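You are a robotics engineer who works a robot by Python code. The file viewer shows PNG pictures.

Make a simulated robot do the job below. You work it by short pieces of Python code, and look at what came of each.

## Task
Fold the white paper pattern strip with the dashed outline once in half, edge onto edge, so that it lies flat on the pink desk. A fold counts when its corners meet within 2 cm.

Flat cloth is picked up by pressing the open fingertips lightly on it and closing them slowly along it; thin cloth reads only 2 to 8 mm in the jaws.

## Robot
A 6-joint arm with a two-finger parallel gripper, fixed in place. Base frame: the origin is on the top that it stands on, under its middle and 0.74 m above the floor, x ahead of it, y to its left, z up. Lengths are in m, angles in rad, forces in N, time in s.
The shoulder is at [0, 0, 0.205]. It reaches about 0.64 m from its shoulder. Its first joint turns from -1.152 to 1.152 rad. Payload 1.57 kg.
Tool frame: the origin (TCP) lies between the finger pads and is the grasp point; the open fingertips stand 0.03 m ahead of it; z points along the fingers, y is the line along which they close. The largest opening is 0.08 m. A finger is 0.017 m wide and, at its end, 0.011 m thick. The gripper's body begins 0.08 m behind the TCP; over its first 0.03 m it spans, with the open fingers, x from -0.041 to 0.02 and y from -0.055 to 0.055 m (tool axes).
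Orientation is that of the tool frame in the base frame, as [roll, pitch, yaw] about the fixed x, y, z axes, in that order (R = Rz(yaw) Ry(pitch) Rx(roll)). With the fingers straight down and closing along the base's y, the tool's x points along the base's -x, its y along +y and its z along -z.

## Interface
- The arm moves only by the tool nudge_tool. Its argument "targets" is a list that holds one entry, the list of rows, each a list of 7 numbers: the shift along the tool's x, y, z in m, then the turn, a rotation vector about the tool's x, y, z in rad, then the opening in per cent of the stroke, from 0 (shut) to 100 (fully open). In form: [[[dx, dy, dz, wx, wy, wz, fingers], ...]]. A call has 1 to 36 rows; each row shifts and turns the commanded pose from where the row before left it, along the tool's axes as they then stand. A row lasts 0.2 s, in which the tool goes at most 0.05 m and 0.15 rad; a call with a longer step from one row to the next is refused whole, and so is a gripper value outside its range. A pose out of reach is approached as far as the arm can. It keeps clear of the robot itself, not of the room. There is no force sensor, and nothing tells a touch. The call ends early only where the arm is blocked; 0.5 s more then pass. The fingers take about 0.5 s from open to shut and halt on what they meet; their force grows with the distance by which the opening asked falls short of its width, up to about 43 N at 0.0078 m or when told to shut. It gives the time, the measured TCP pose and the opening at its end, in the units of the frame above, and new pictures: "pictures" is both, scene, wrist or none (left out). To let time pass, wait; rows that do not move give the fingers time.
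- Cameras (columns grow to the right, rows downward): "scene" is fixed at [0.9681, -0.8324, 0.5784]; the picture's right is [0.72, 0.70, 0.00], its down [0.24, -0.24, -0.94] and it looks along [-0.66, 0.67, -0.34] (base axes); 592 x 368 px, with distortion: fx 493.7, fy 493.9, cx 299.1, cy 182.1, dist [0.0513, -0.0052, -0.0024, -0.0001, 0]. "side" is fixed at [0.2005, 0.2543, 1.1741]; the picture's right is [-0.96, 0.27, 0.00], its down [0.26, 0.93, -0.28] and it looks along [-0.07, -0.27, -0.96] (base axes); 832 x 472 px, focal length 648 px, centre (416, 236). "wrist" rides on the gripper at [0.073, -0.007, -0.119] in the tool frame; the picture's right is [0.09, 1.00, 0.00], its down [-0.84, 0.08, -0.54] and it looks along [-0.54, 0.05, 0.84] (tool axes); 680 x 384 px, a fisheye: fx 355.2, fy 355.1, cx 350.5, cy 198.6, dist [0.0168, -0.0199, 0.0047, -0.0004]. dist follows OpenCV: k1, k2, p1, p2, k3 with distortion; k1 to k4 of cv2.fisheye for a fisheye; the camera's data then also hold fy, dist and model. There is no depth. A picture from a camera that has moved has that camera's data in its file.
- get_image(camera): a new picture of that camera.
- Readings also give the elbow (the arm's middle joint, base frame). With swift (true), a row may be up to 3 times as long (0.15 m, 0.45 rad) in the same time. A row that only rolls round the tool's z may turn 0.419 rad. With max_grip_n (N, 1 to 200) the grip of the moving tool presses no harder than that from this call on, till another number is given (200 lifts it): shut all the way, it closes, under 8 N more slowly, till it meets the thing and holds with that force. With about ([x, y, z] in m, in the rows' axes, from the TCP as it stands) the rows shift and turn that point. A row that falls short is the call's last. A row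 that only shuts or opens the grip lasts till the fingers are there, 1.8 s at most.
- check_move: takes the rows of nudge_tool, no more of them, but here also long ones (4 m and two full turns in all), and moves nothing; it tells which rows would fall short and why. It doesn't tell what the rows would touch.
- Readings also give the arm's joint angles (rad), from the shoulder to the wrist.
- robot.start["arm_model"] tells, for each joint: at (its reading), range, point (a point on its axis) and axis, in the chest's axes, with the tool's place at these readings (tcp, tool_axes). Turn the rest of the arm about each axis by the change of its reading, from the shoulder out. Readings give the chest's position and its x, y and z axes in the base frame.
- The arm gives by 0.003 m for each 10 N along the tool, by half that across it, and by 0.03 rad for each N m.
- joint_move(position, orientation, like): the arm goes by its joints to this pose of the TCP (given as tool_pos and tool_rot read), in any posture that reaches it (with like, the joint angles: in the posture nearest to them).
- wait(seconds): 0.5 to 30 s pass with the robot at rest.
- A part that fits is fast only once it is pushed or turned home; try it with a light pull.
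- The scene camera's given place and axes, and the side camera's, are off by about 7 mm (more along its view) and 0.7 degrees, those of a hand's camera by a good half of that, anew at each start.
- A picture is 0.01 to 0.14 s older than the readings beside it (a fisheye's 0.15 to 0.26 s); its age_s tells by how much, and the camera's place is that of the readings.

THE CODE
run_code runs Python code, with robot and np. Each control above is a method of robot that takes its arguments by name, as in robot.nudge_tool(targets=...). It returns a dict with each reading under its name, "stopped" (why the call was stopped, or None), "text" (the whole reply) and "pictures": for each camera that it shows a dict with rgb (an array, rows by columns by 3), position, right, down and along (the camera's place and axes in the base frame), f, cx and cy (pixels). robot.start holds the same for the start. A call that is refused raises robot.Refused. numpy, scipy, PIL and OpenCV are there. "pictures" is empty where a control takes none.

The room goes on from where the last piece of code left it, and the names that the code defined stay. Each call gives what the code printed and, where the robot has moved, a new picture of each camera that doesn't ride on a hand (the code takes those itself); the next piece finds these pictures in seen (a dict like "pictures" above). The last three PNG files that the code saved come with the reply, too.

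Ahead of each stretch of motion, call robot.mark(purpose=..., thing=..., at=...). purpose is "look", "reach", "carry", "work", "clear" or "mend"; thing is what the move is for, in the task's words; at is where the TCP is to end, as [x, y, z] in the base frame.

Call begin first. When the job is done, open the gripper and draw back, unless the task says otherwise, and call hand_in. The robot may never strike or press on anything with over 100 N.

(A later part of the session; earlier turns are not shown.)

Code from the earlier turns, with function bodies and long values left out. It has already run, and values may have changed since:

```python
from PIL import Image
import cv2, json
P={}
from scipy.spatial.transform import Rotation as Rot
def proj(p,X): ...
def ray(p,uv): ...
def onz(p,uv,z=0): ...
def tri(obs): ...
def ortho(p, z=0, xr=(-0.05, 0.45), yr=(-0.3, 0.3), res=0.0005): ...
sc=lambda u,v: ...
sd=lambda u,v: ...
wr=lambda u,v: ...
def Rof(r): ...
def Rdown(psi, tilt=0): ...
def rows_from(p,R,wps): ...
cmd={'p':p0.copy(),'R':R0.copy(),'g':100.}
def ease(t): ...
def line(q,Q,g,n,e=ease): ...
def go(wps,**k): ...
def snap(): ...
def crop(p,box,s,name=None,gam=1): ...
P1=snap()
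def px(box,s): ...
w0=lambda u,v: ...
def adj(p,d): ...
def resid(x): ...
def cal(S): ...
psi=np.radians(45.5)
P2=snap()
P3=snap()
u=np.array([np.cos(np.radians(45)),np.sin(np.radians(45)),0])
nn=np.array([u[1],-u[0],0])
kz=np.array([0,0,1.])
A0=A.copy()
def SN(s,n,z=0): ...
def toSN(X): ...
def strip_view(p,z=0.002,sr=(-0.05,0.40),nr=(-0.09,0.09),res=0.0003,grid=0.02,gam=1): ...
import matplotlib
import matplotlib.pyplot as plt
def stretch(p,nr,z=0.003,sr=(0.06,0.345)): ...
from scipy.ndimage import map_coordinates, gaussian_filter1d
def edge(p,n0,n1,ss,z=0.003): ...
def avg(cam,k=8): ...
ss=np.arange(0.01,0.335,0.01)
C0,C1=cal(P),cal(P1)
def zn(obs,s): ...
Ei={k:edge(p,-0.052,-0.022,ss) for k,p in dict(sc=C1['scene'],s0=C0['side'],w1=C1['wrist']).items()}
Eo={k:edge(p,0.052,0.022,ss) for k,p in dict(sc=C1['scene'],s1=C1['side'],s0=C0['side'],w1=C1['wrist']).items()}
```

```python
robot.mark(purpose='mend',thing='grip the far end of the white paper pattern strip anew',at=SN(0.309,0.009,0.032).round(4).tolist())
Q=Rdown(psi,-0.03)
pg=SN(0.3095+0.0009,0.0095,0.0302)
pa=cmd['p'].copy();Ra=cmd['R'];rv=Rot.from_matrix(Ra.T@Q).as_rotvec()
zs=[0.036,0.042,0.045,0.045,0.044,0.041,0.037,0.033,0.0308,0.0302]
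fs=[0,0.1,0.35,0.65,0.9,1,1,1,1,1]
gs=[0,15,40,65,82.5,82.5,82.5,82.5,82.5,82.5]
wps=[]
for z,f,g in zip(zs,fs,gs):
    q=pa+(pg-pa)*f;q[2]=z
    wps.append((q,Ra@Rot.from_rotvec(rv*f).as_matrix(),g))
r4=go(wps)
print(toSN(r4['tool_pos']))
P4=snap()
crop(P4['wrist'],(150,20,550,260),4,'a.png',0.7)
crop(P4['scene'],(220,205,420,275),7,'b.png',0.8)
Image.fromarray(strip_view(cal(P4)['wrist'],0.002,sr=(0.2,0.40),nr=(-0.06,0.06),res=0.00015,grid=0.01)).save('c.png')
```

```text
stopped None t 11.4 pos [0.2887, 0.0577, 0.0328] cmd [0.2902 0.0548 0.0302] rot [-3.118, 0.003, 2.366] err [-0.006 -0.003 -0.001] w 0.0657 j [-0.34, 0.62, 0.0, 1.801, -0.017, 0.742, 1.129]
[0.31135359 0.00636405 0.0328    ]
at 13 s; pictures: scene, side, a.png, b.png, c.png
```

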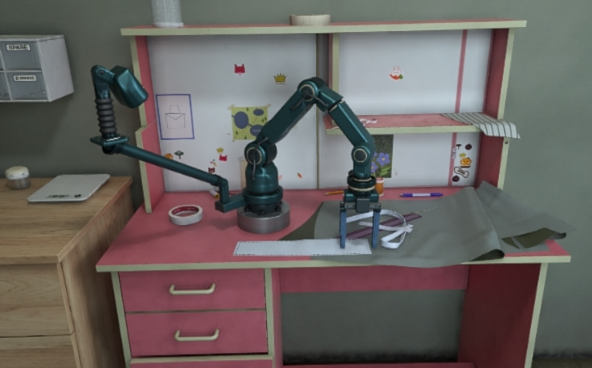

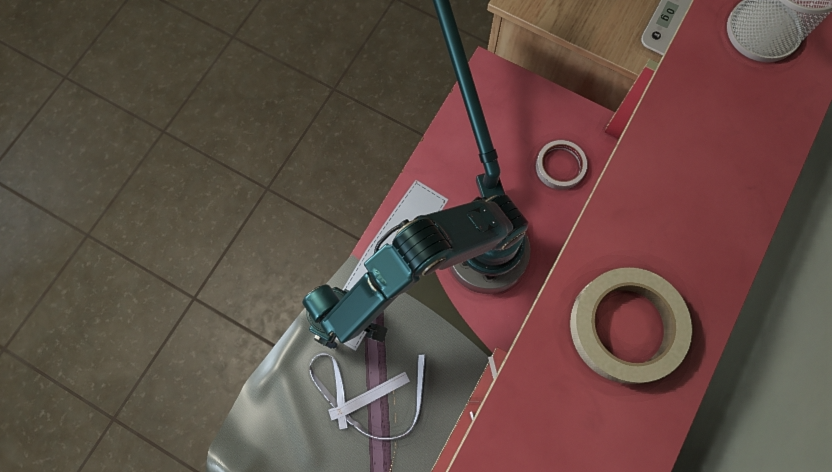

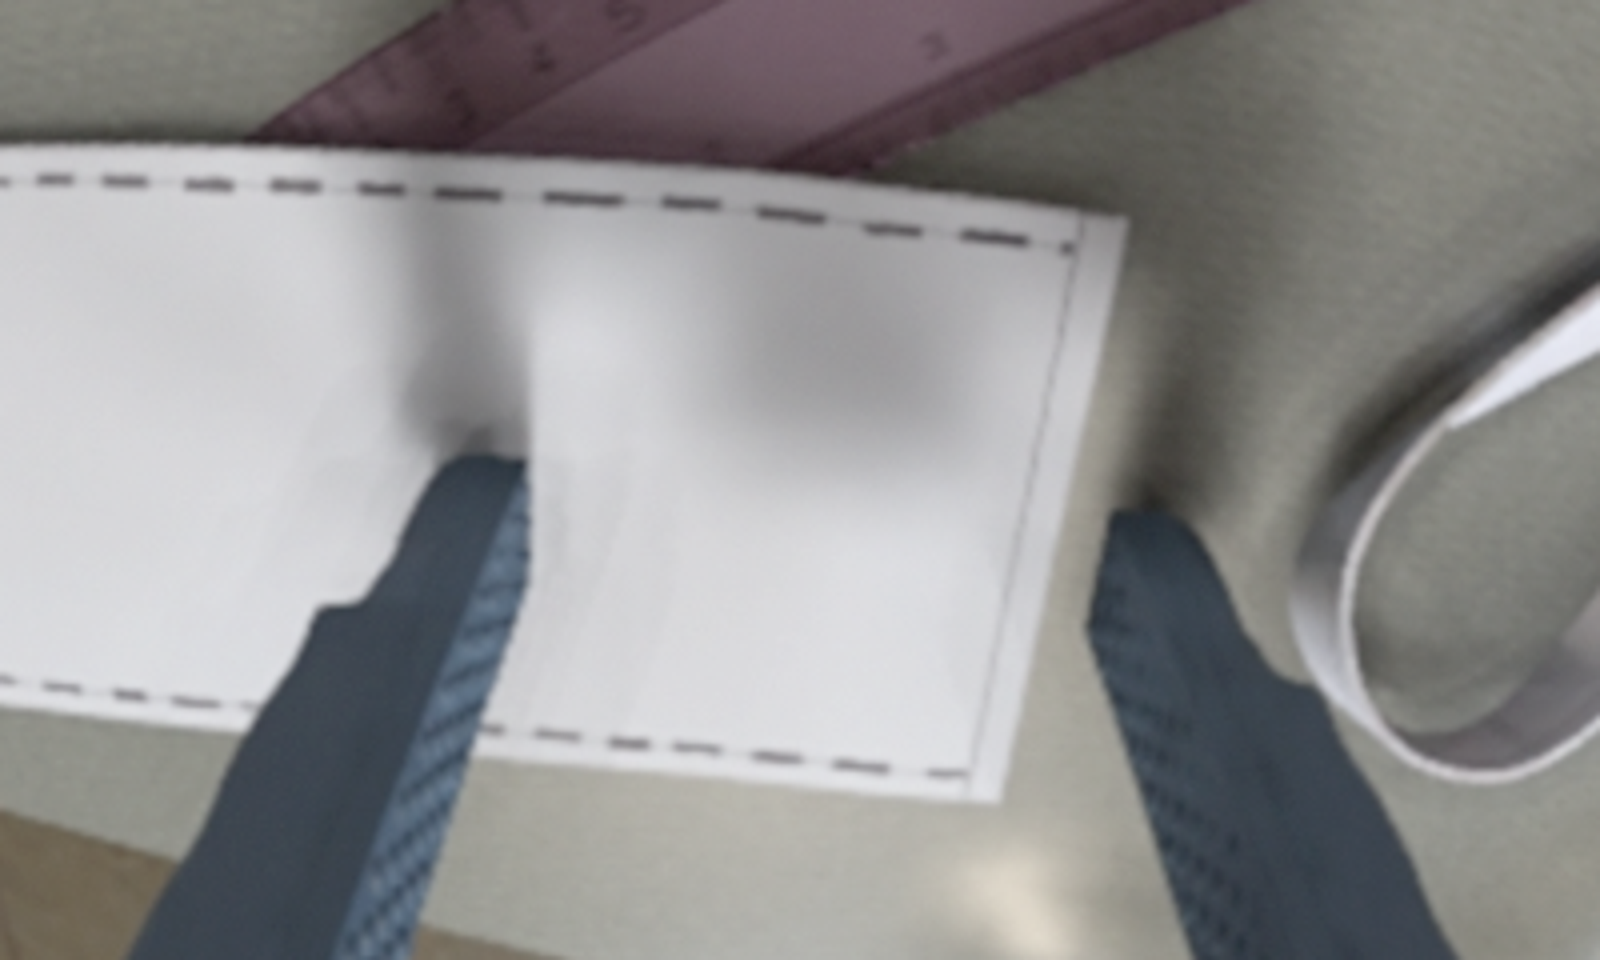

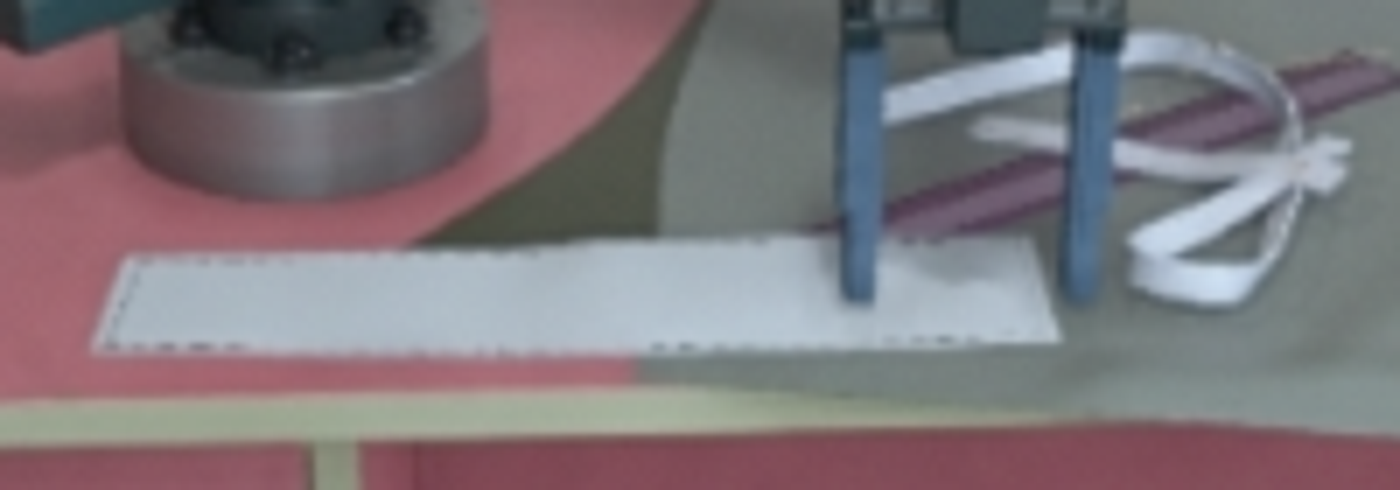

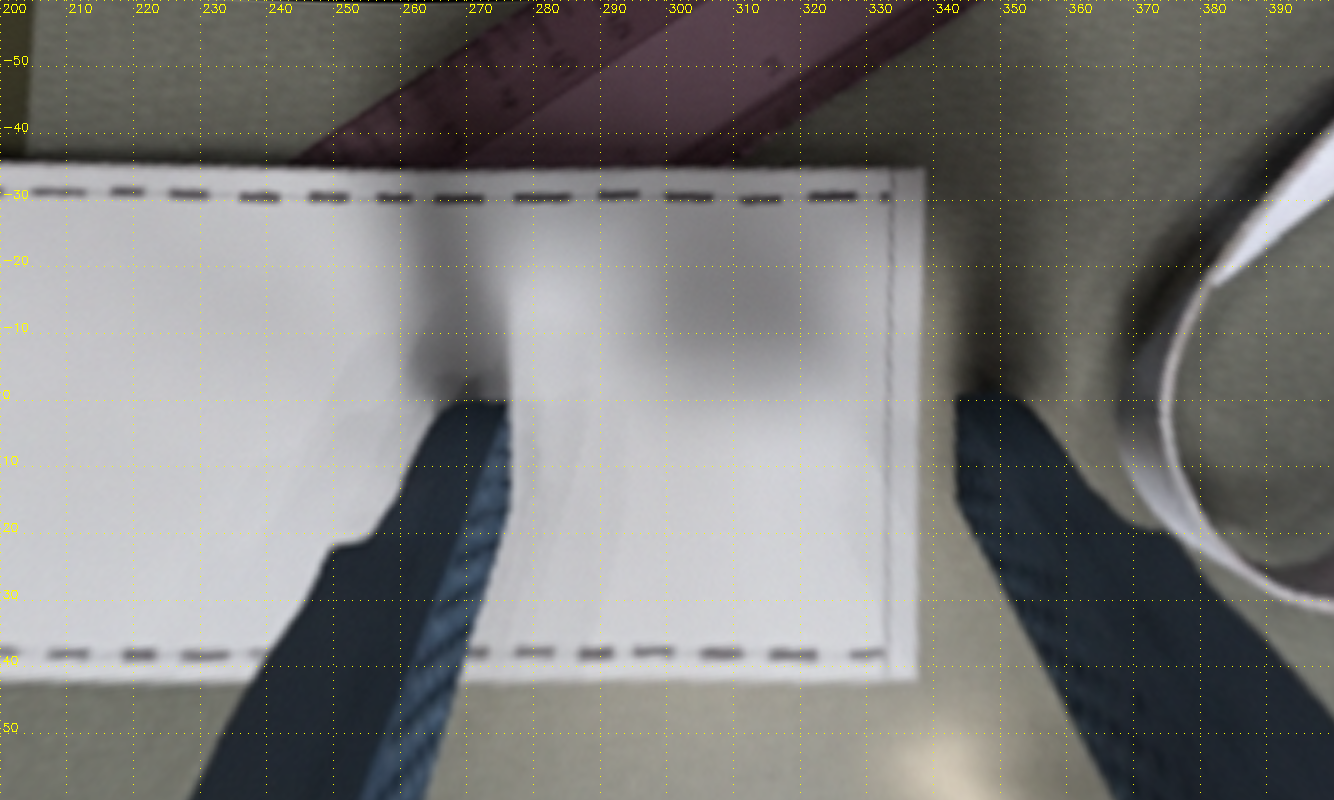

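```python
robot.mark(purpose='work',thing='pinch the far end of the white paper pattern strip',at=SN(0.277,0.008,0.033).round(4).tolist())
pI=cmd['p']+cmd['R']@np.array([0,-0.033,0.03])
def anch(w,Q=Q,dz=0): return (pI+dz*kz-Q@np.array([0,-w/2,0.03]),Q,w/0.08*100)
r5=go([anch(w) for w in np.linspace(0.066,0.040,8)[1:]])
print(toSN(r5['tool_pos']))
P5=snap()
crop(P5['wrist'],(150,20,550,260),4,'a.png',0.7)
crop(P5['scene'],(220,205,420,275),7,'b.png',0.8)
```

```text
stopped None t 15.4 pos [0.282, 0.0477, 0.0325] cmd [0.2811 0.0455 0.0306] rot [-3.115, 0.0, 2.369] err [-0.003 -0.    -0.004] w 0.0396 j [-0.318, 0.59, 0.0, 1.864, -0.019, 0.712, 1.105]
[0.29954491 0.0086975  0.0325    ]
at 17 s; pictures: scene, side, a.png, b.png
```

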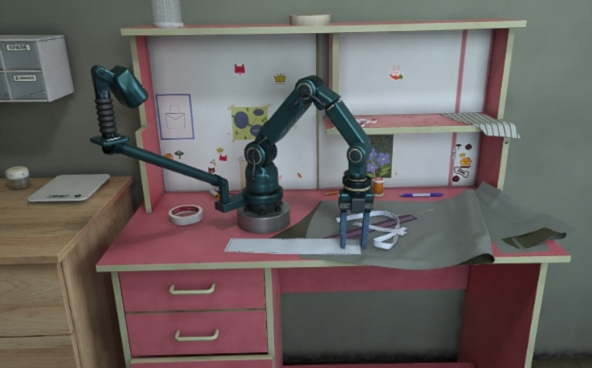

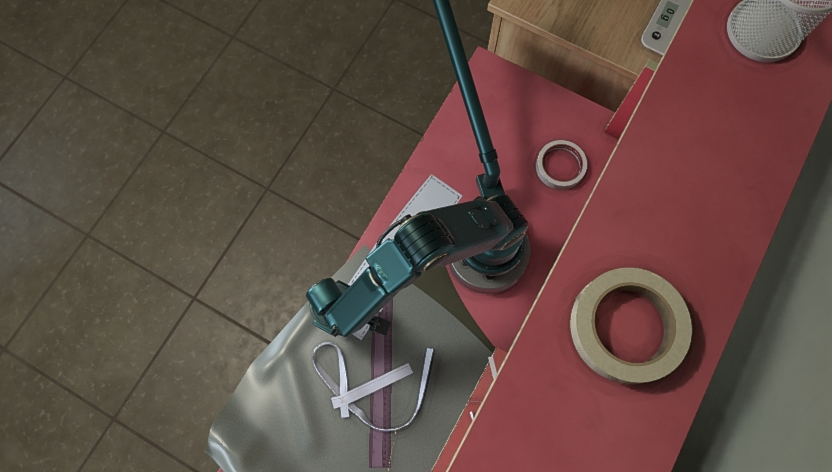

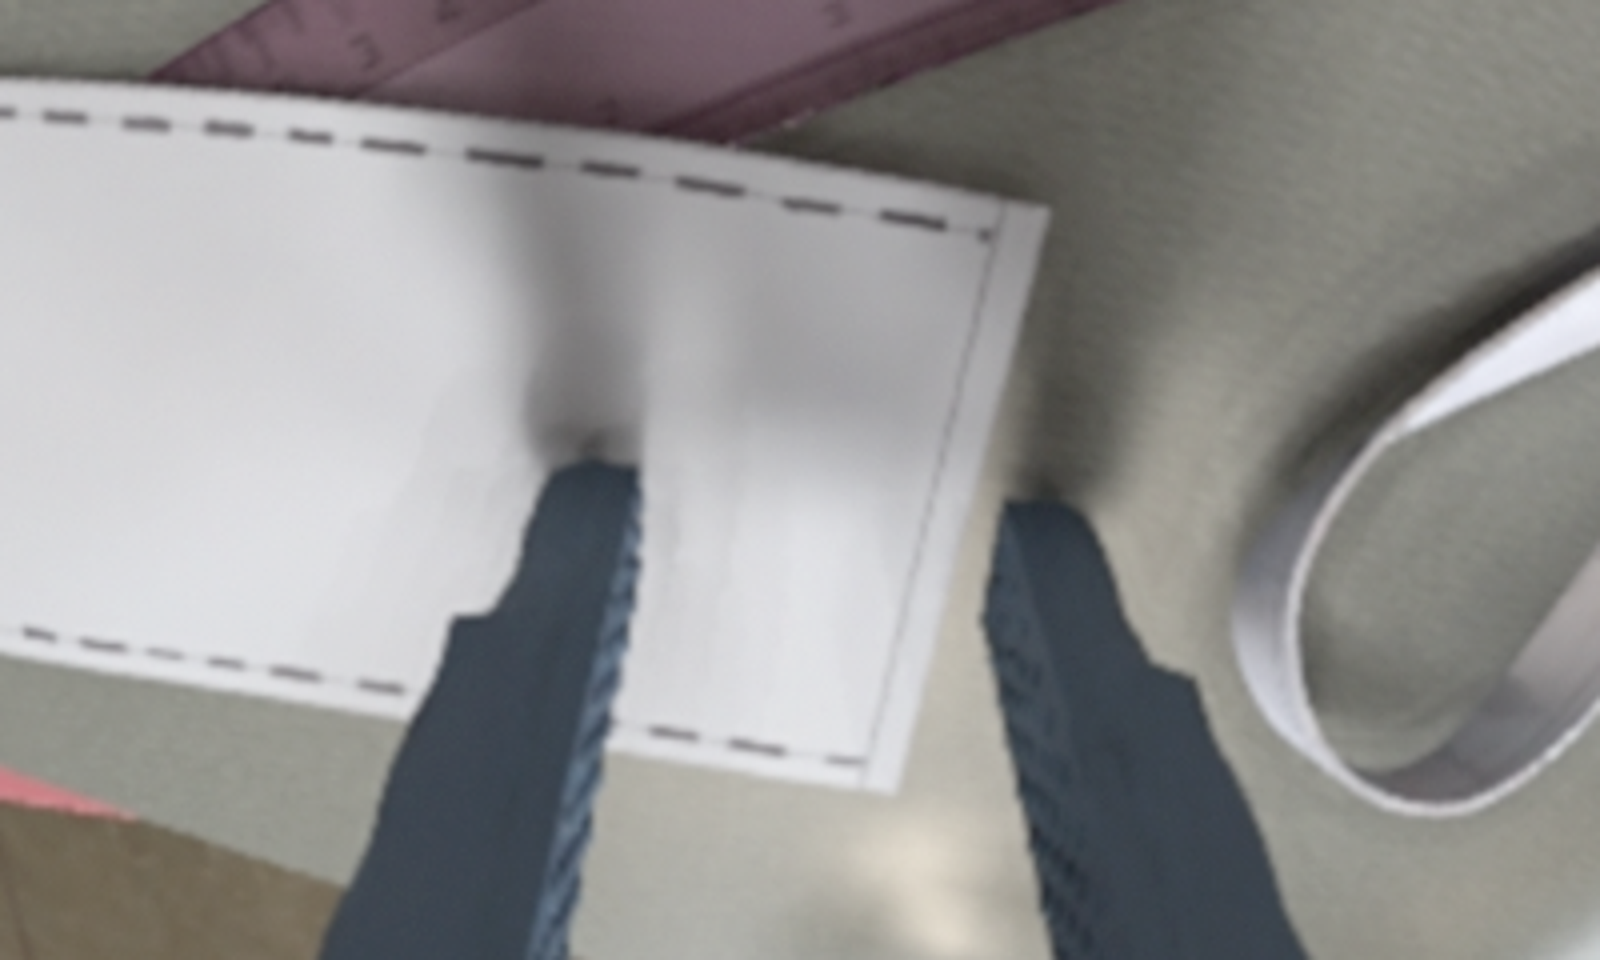

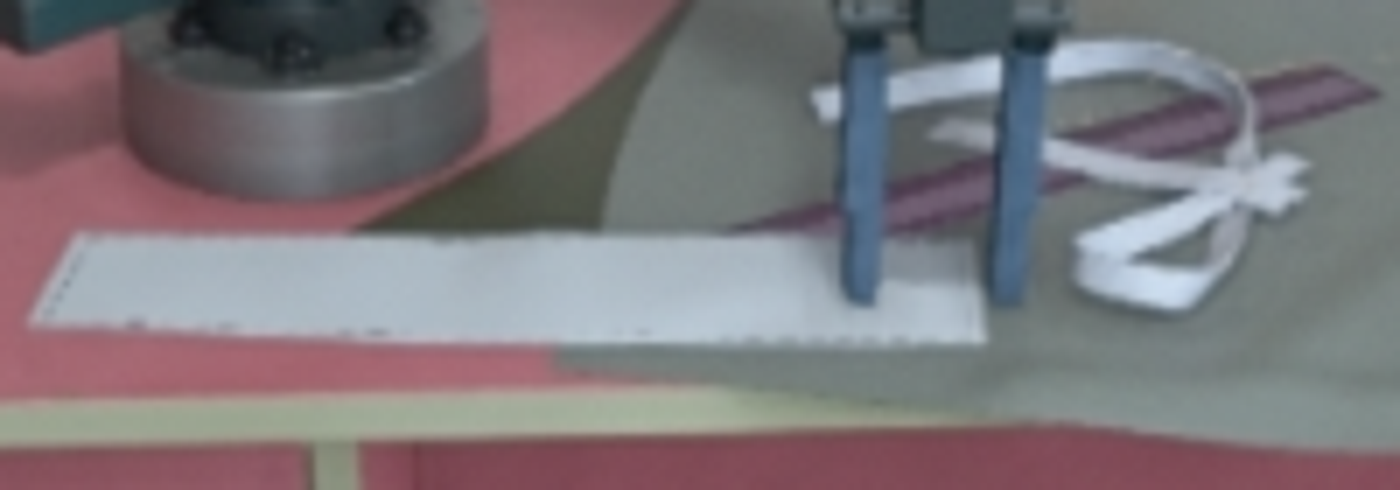

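```python
C5=cal(P5)
a=strip_view(C0['side'],0.002,sr=(-0.08,0.62),nr=(-0.3,0.16),res=0.0006,grid=0.05);b=strip_view(C5['side'],0.002,sr=(-0.08,0.62),nr=(-0.3,0.16),res=0.0006,grid=0.05)
Image.fromarray(np.vstack([a,b])).save('a.png')
Image.fromarray(np.vstack([np.array(crop(S['scene'],(200,160,592,290),4,gam=0.8)) for S in (P4,P5)])).save('b.png')
Image.fromarray(np.vstack([strip_view(cal(S)['wrist'],0.002,sr=(0.05,0.5),nr=(-0.07,0.09)) for S in (P4,P5)])).save('c.png')
```

```text
at 17 s; pictures: a.png, b.png, c.png
```

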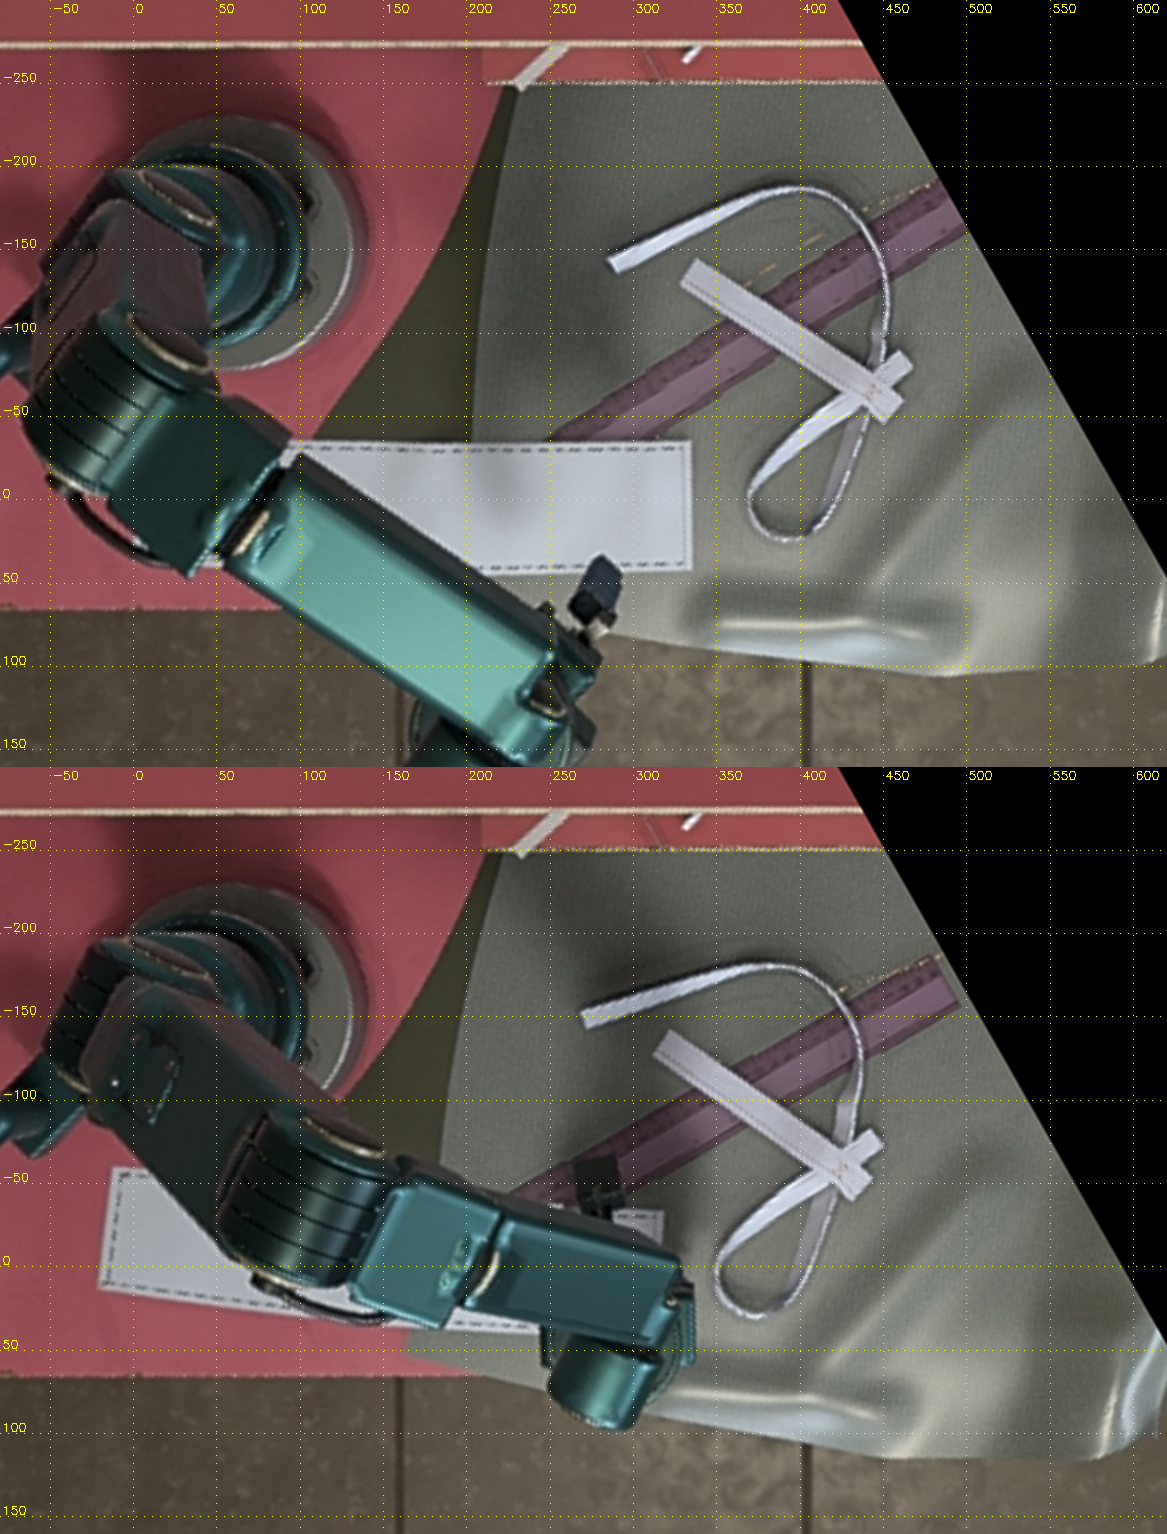

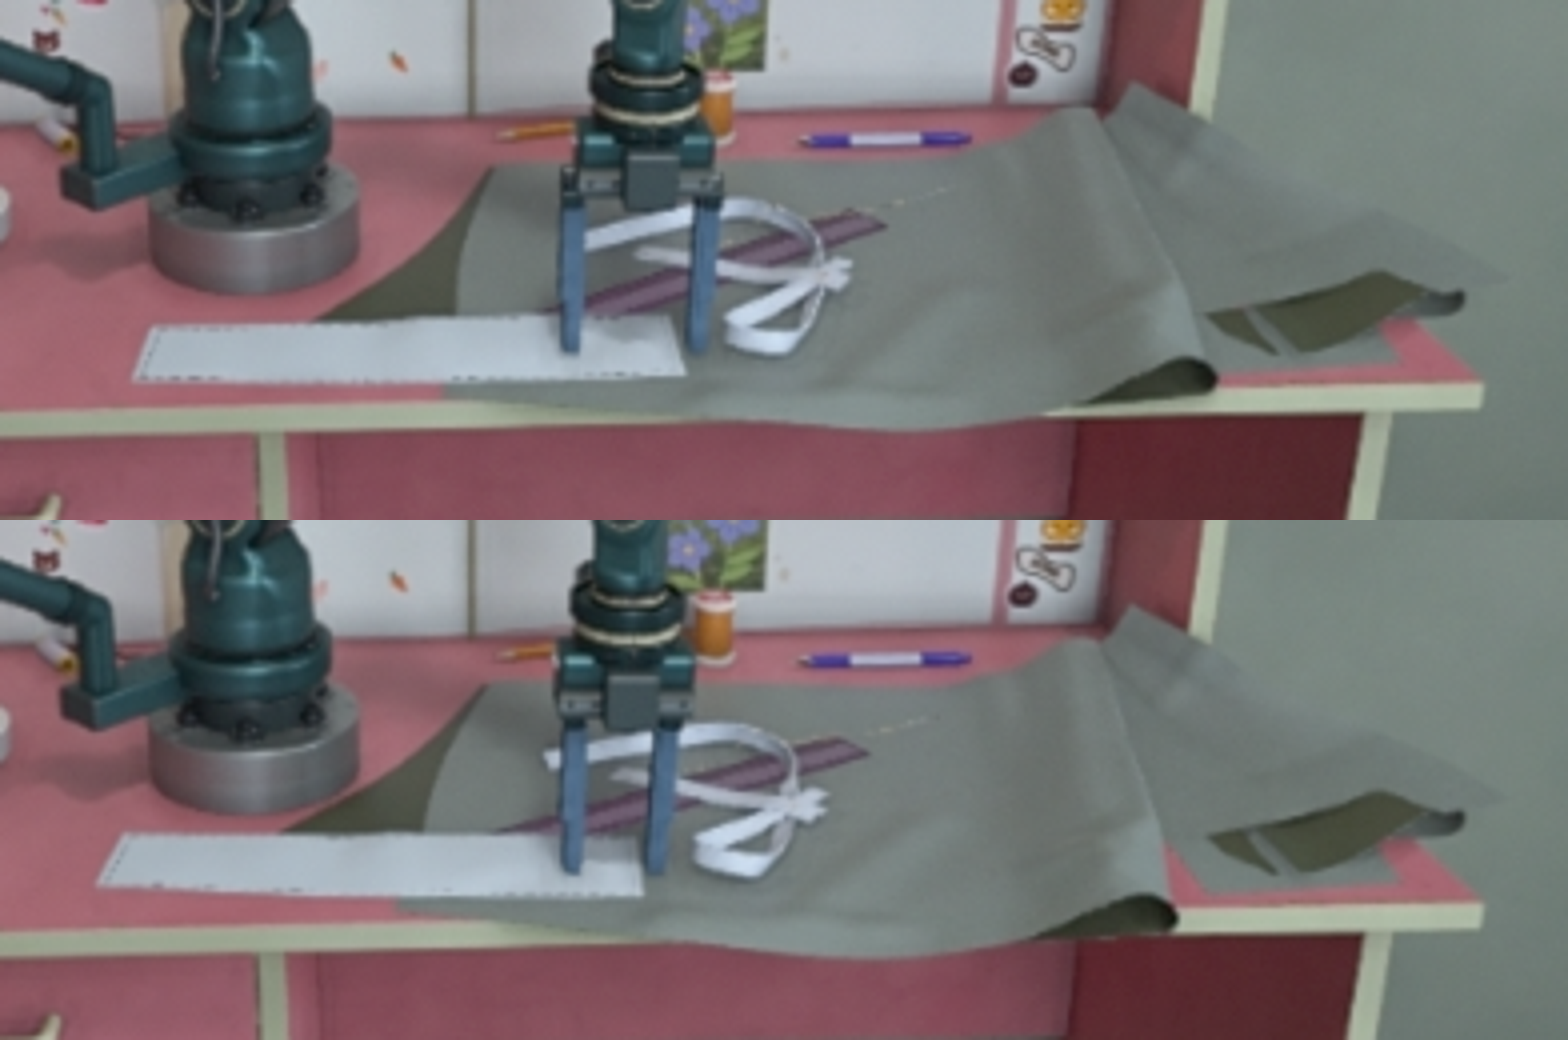

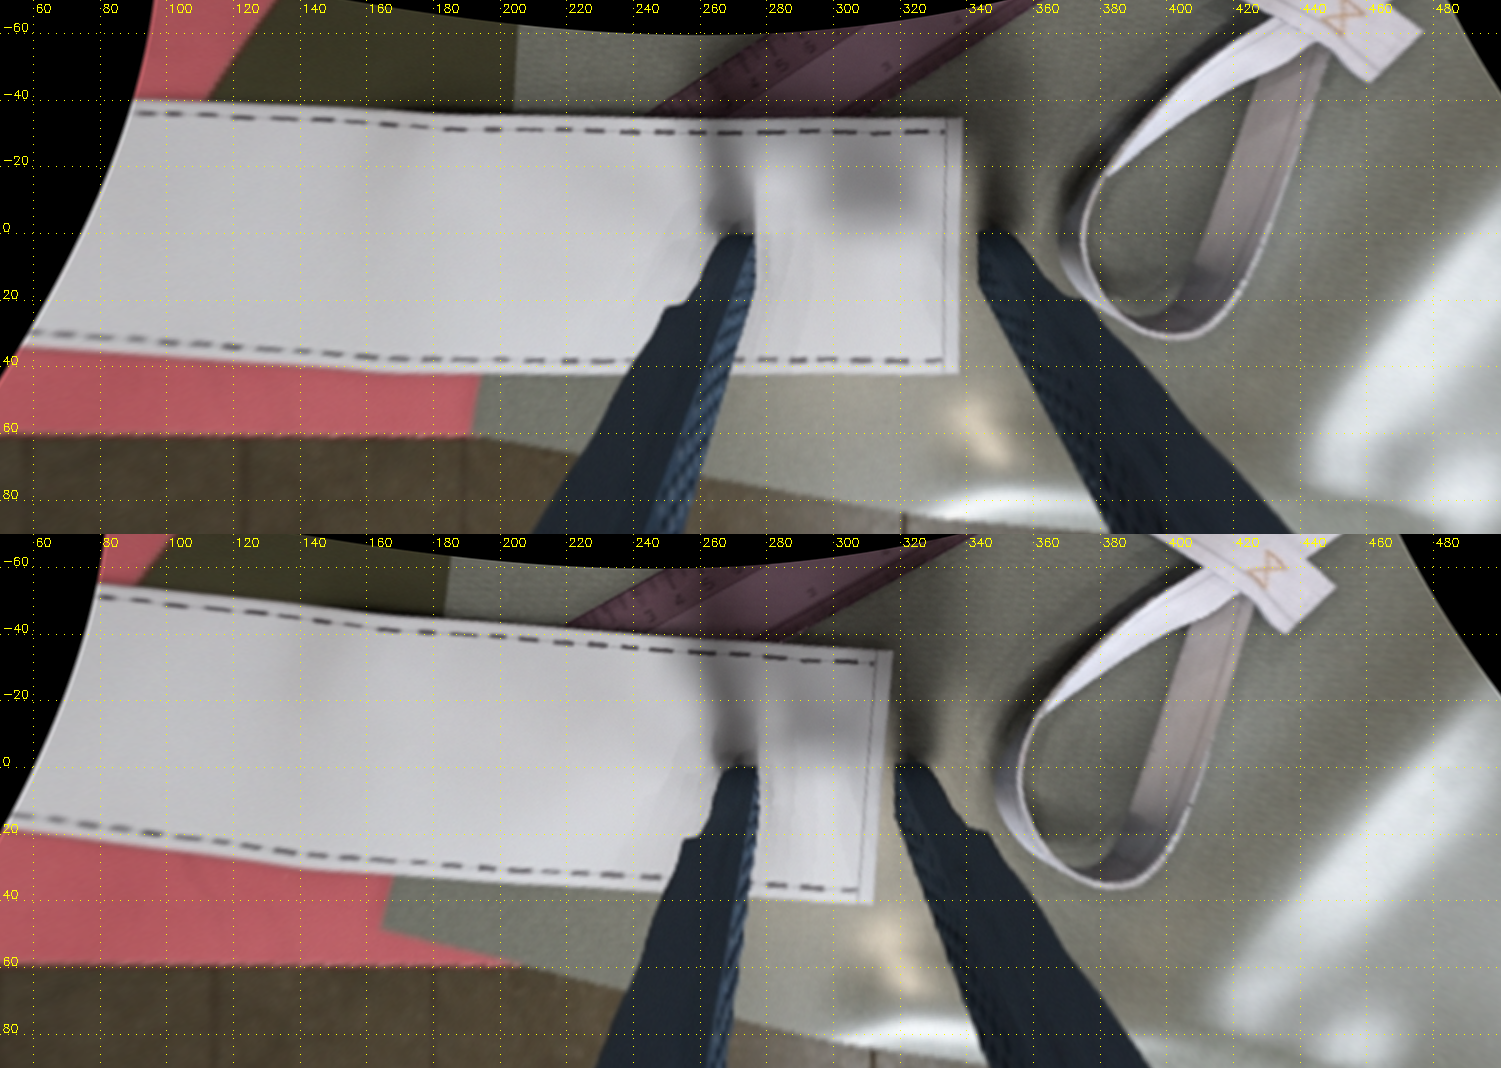

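```python
robot.mark(purpose='mend',thing='slide the grey fabric back to its place',at=SN(0.3105,0.009,0.0325).round(4).tolist())
r6=go([anch(w) for w in np.linspace(0.040,0.066,7)[1:]])
print(toSN(r6['tool_pos']))
P6=snap();C6=cal(P6)
Image.fromarray(np.vstack([np.array(crop(S['scene'],(200,160,592,290),4,gam=0.8)) for S in (P4,P6)])).save('b.png')
Image.fromarray(np.vstack([strip_view(cal(S)['wrist'],0.002,sr=(0.05,0.5),nr=(-0.07,0.09)) for S in (P4,P6)])).save('c.png')
```

```text
stopped None t 18.4 pos [0.2906, 0.0552, 0.0318] cmd [0.2902 0.0548 0.0302] rot [-3.118, 0.0, 2.369] err [-0.006 -0.    -0.004] w 0.0653 j [-0.335, 0.618, 0.0, 1.808, -0.017, 0.737, 1.119]
[0.31092933 0.00947532 0.0318    ]
at 19 s; pictures: scene, side, b.png, c.png
```

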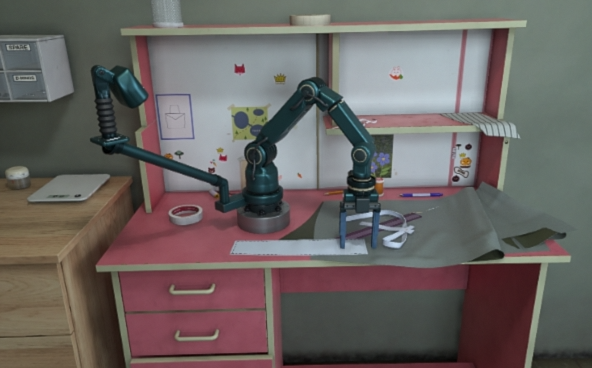

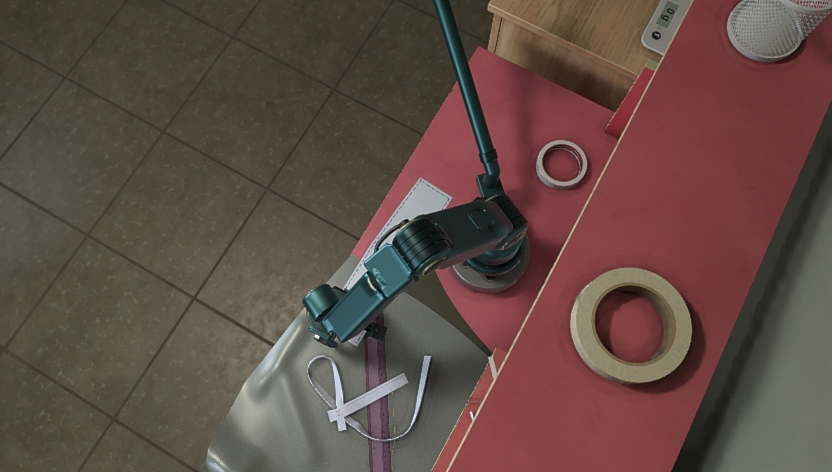

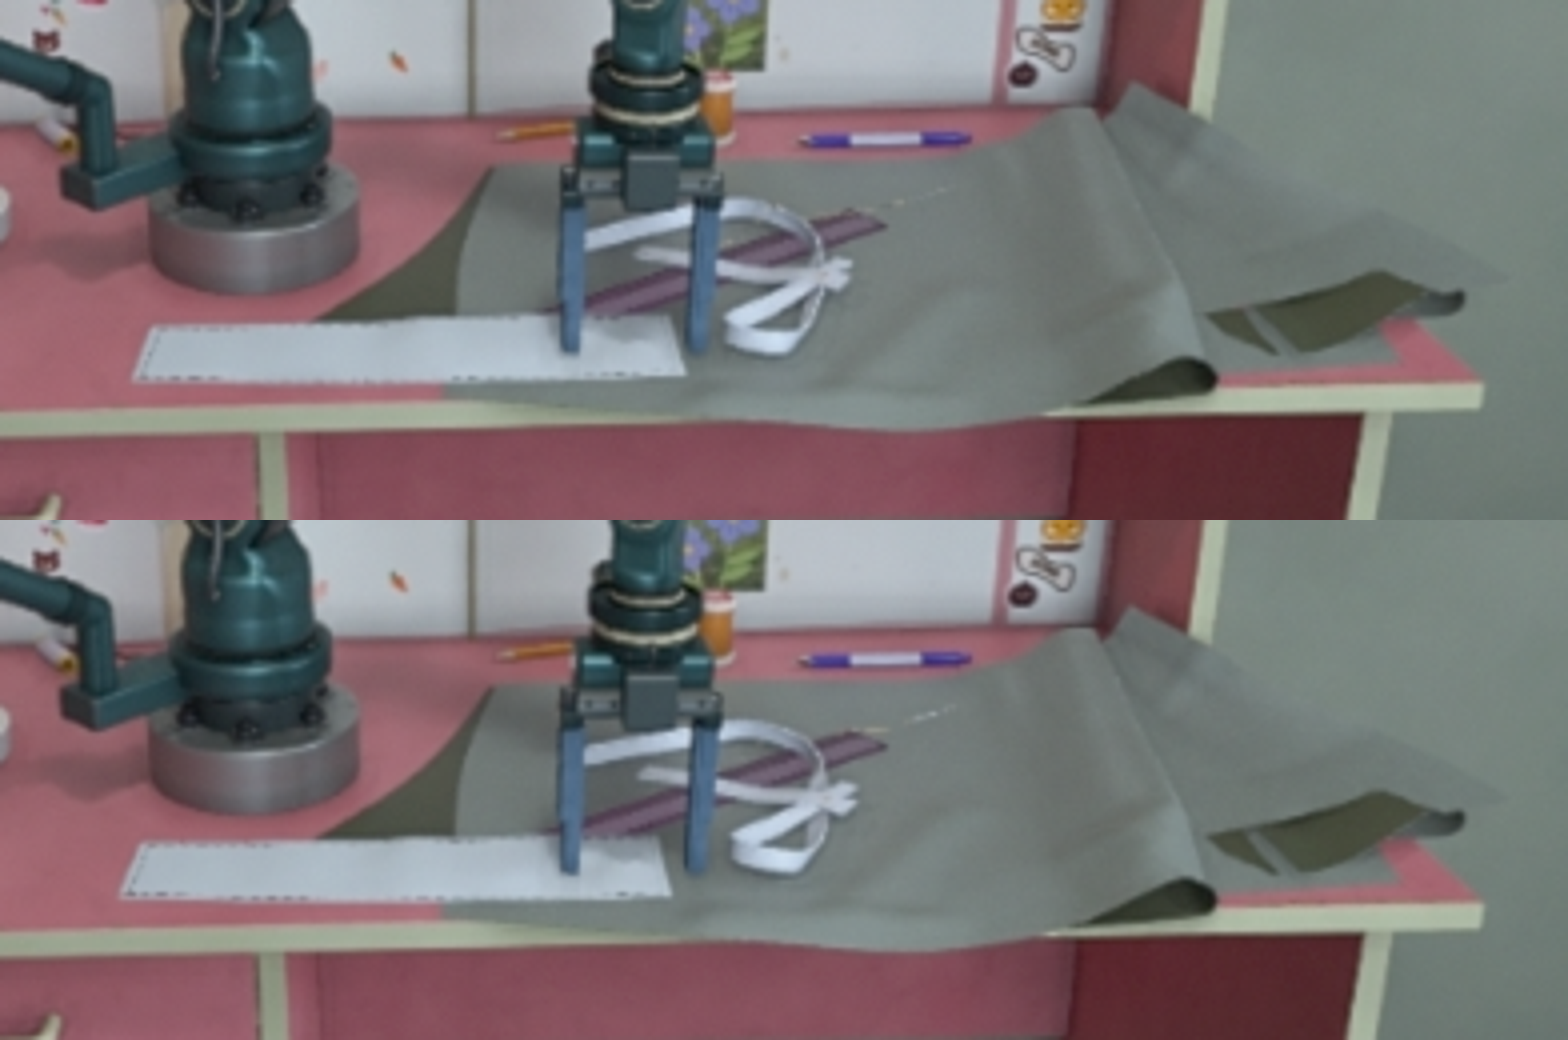

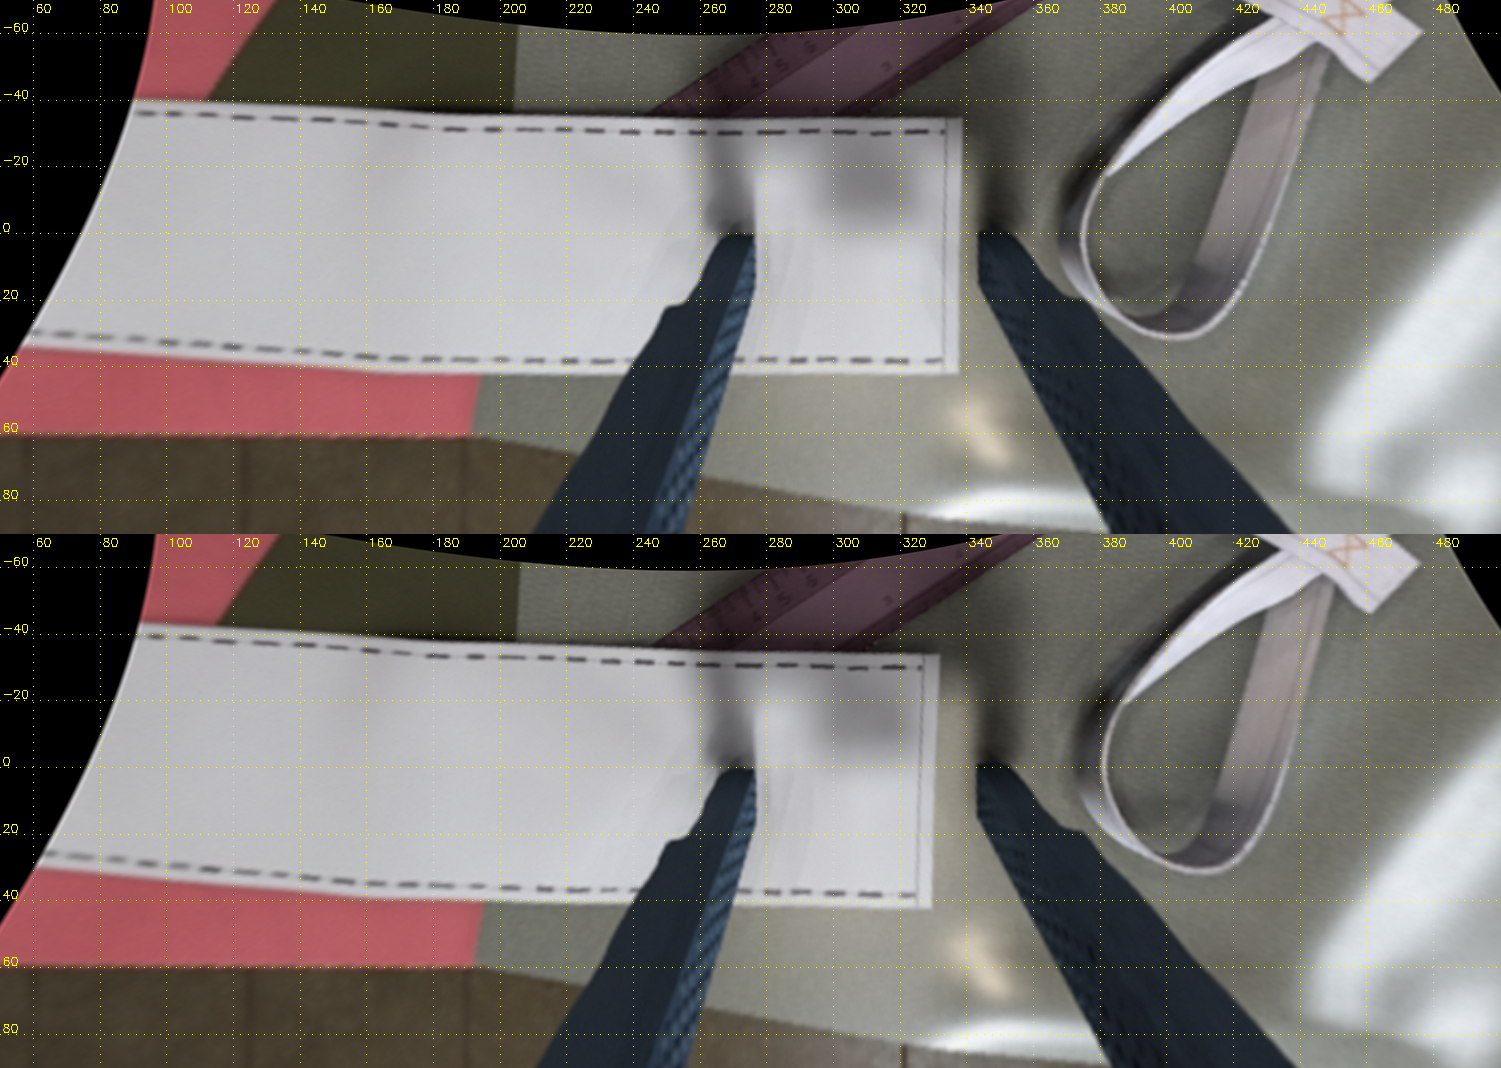

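```python
robot.mark(purpose='mend',thing='press the inner fingertip on the white paper pattern strip',at=SN(0.3105,0.009,0.032).round(4).tolist())
Q=Rdown(psi,-0.006)
pI[2]=-0.0005
r7=go(line(*anch(0.066,Q),3))
print(toSN(r7['tool_pos']))
P7=snap()
crop(P7['wrist'],(150,20,550,260),4,'a.png',0.7)
crop(P7['scene'],(220,205,420,275),7,'b.png',0.8)
```

```text
stopped None t 19.5 pos [0.2904, 0.055, 0.0314] cmd [0.2897 0.0543 0.0293] rot [-3.133, 0.0, 2.368] err [ 0.003 -0.    -0.003] w 0.0658 j [-0.332, 0.611, 0.0, 1.824, -0.01, 0.716, 1.112]
[0.31064648 0.00947532 0.0314    ]
at 20 s; pictures: scene, side, a.png, b.png
```

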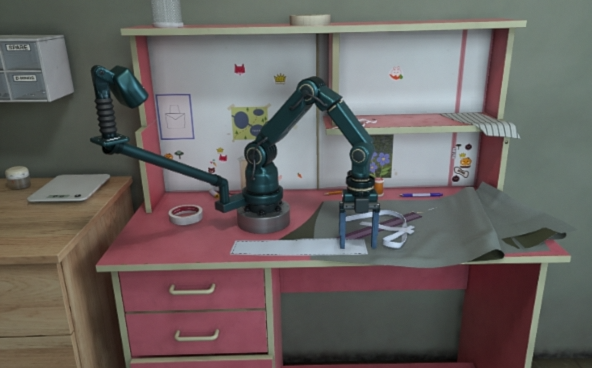

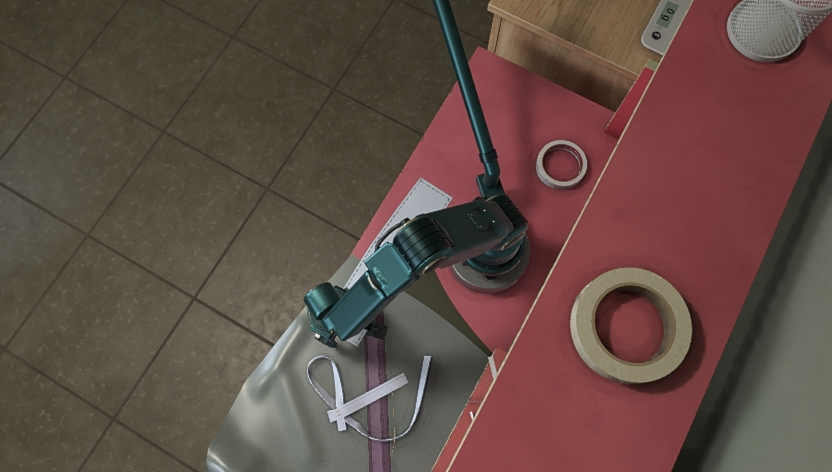

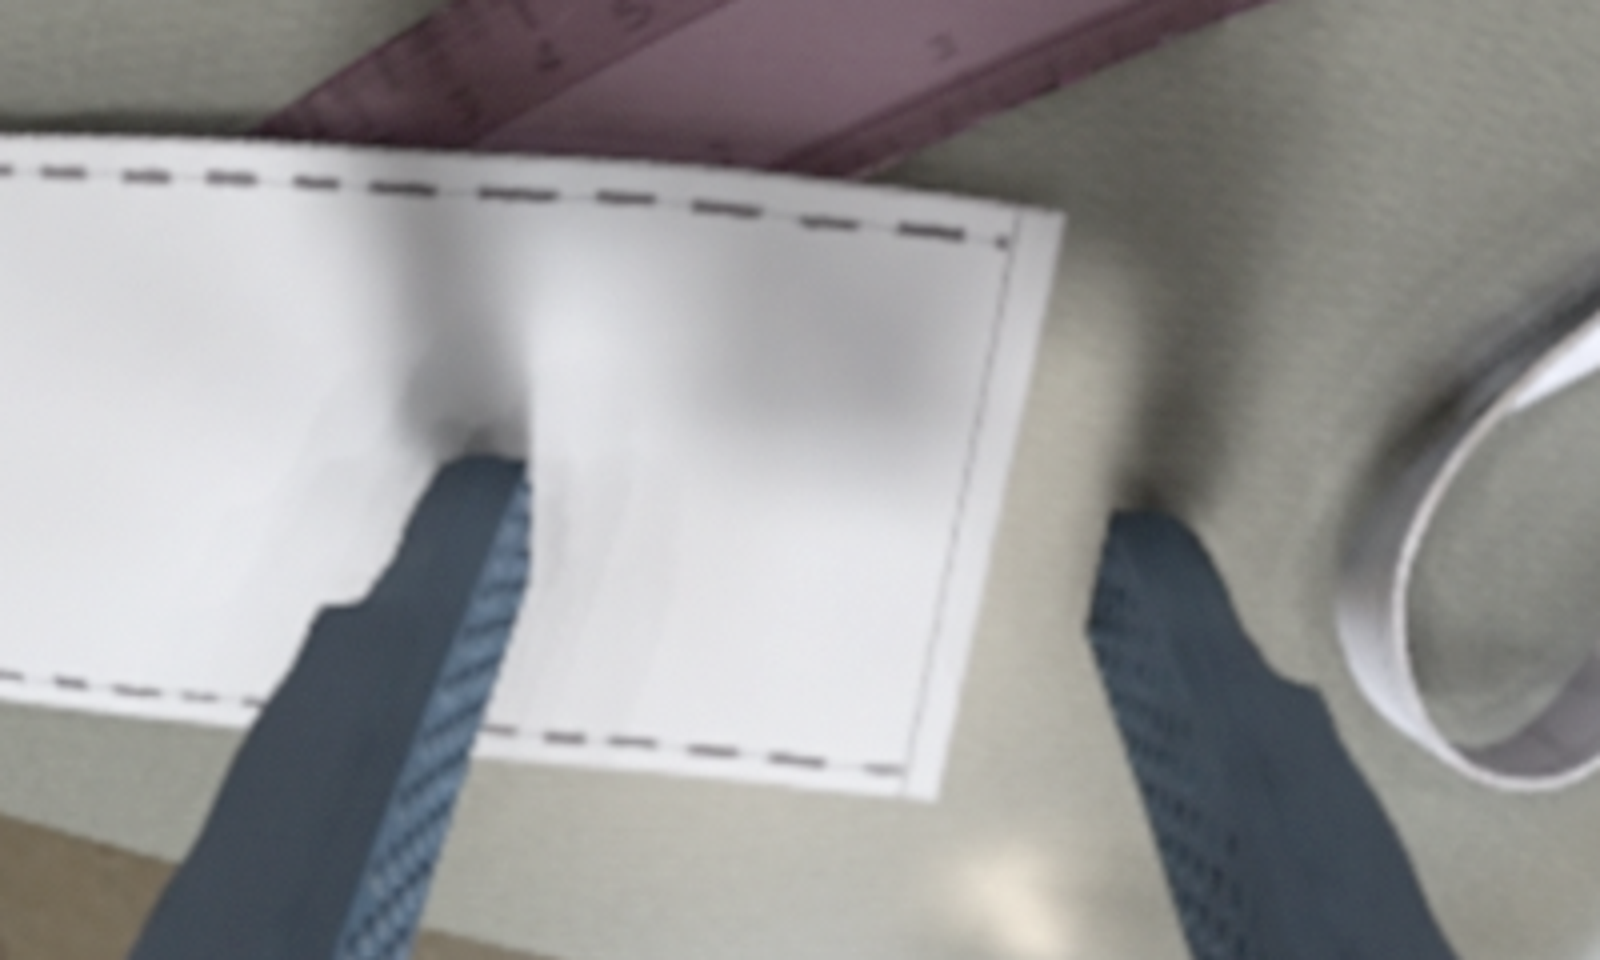

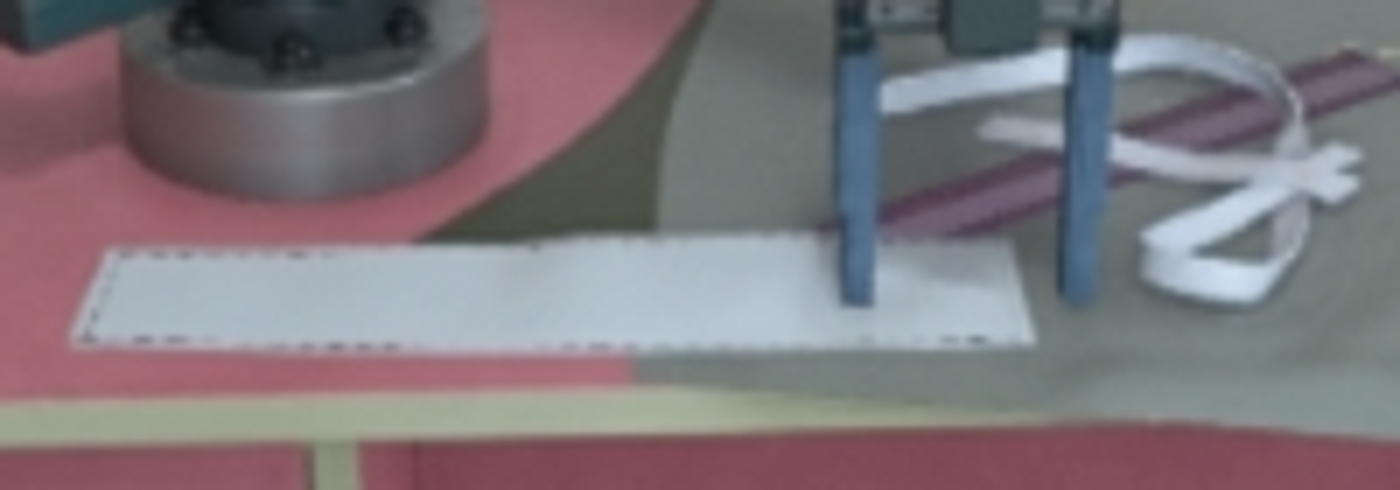

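```python
robot.mark(purpose='work',thing='pinch the far end of the white paper pattern strip',at=SN(0.278,0.009,0.0315).round(4).tolist())
Q=Rdown(psi,-0.008)
r8=go([anch(w,Q) for w in np.linspace(0.066,0.045,8)[1:]])
print(toSN(r8['tool_pos']))
P8=snap()
crop(P8['wrist'],(150,20,550,260),4,'a.png',0.7)
crop(P8['scene'],(220,205,420,275),7,'b.png',0.8)
```

```text
stopped None t 21.2 pos [0.2835, 0.0485, 0.0317] cmd [0.2824 0.0469 0.0293] rot [-3.131, 0.0, 2.37] err [ 0.003 -0.    -0.005] w 0.0439 j [-0.319, 0.59, 0.0, 1.864, -0.01, 0.695, 1.098]
[0.30117125 0.00919248 0.0317    ]
at 21 s; pictures: scene, side, a.png, b.png
```

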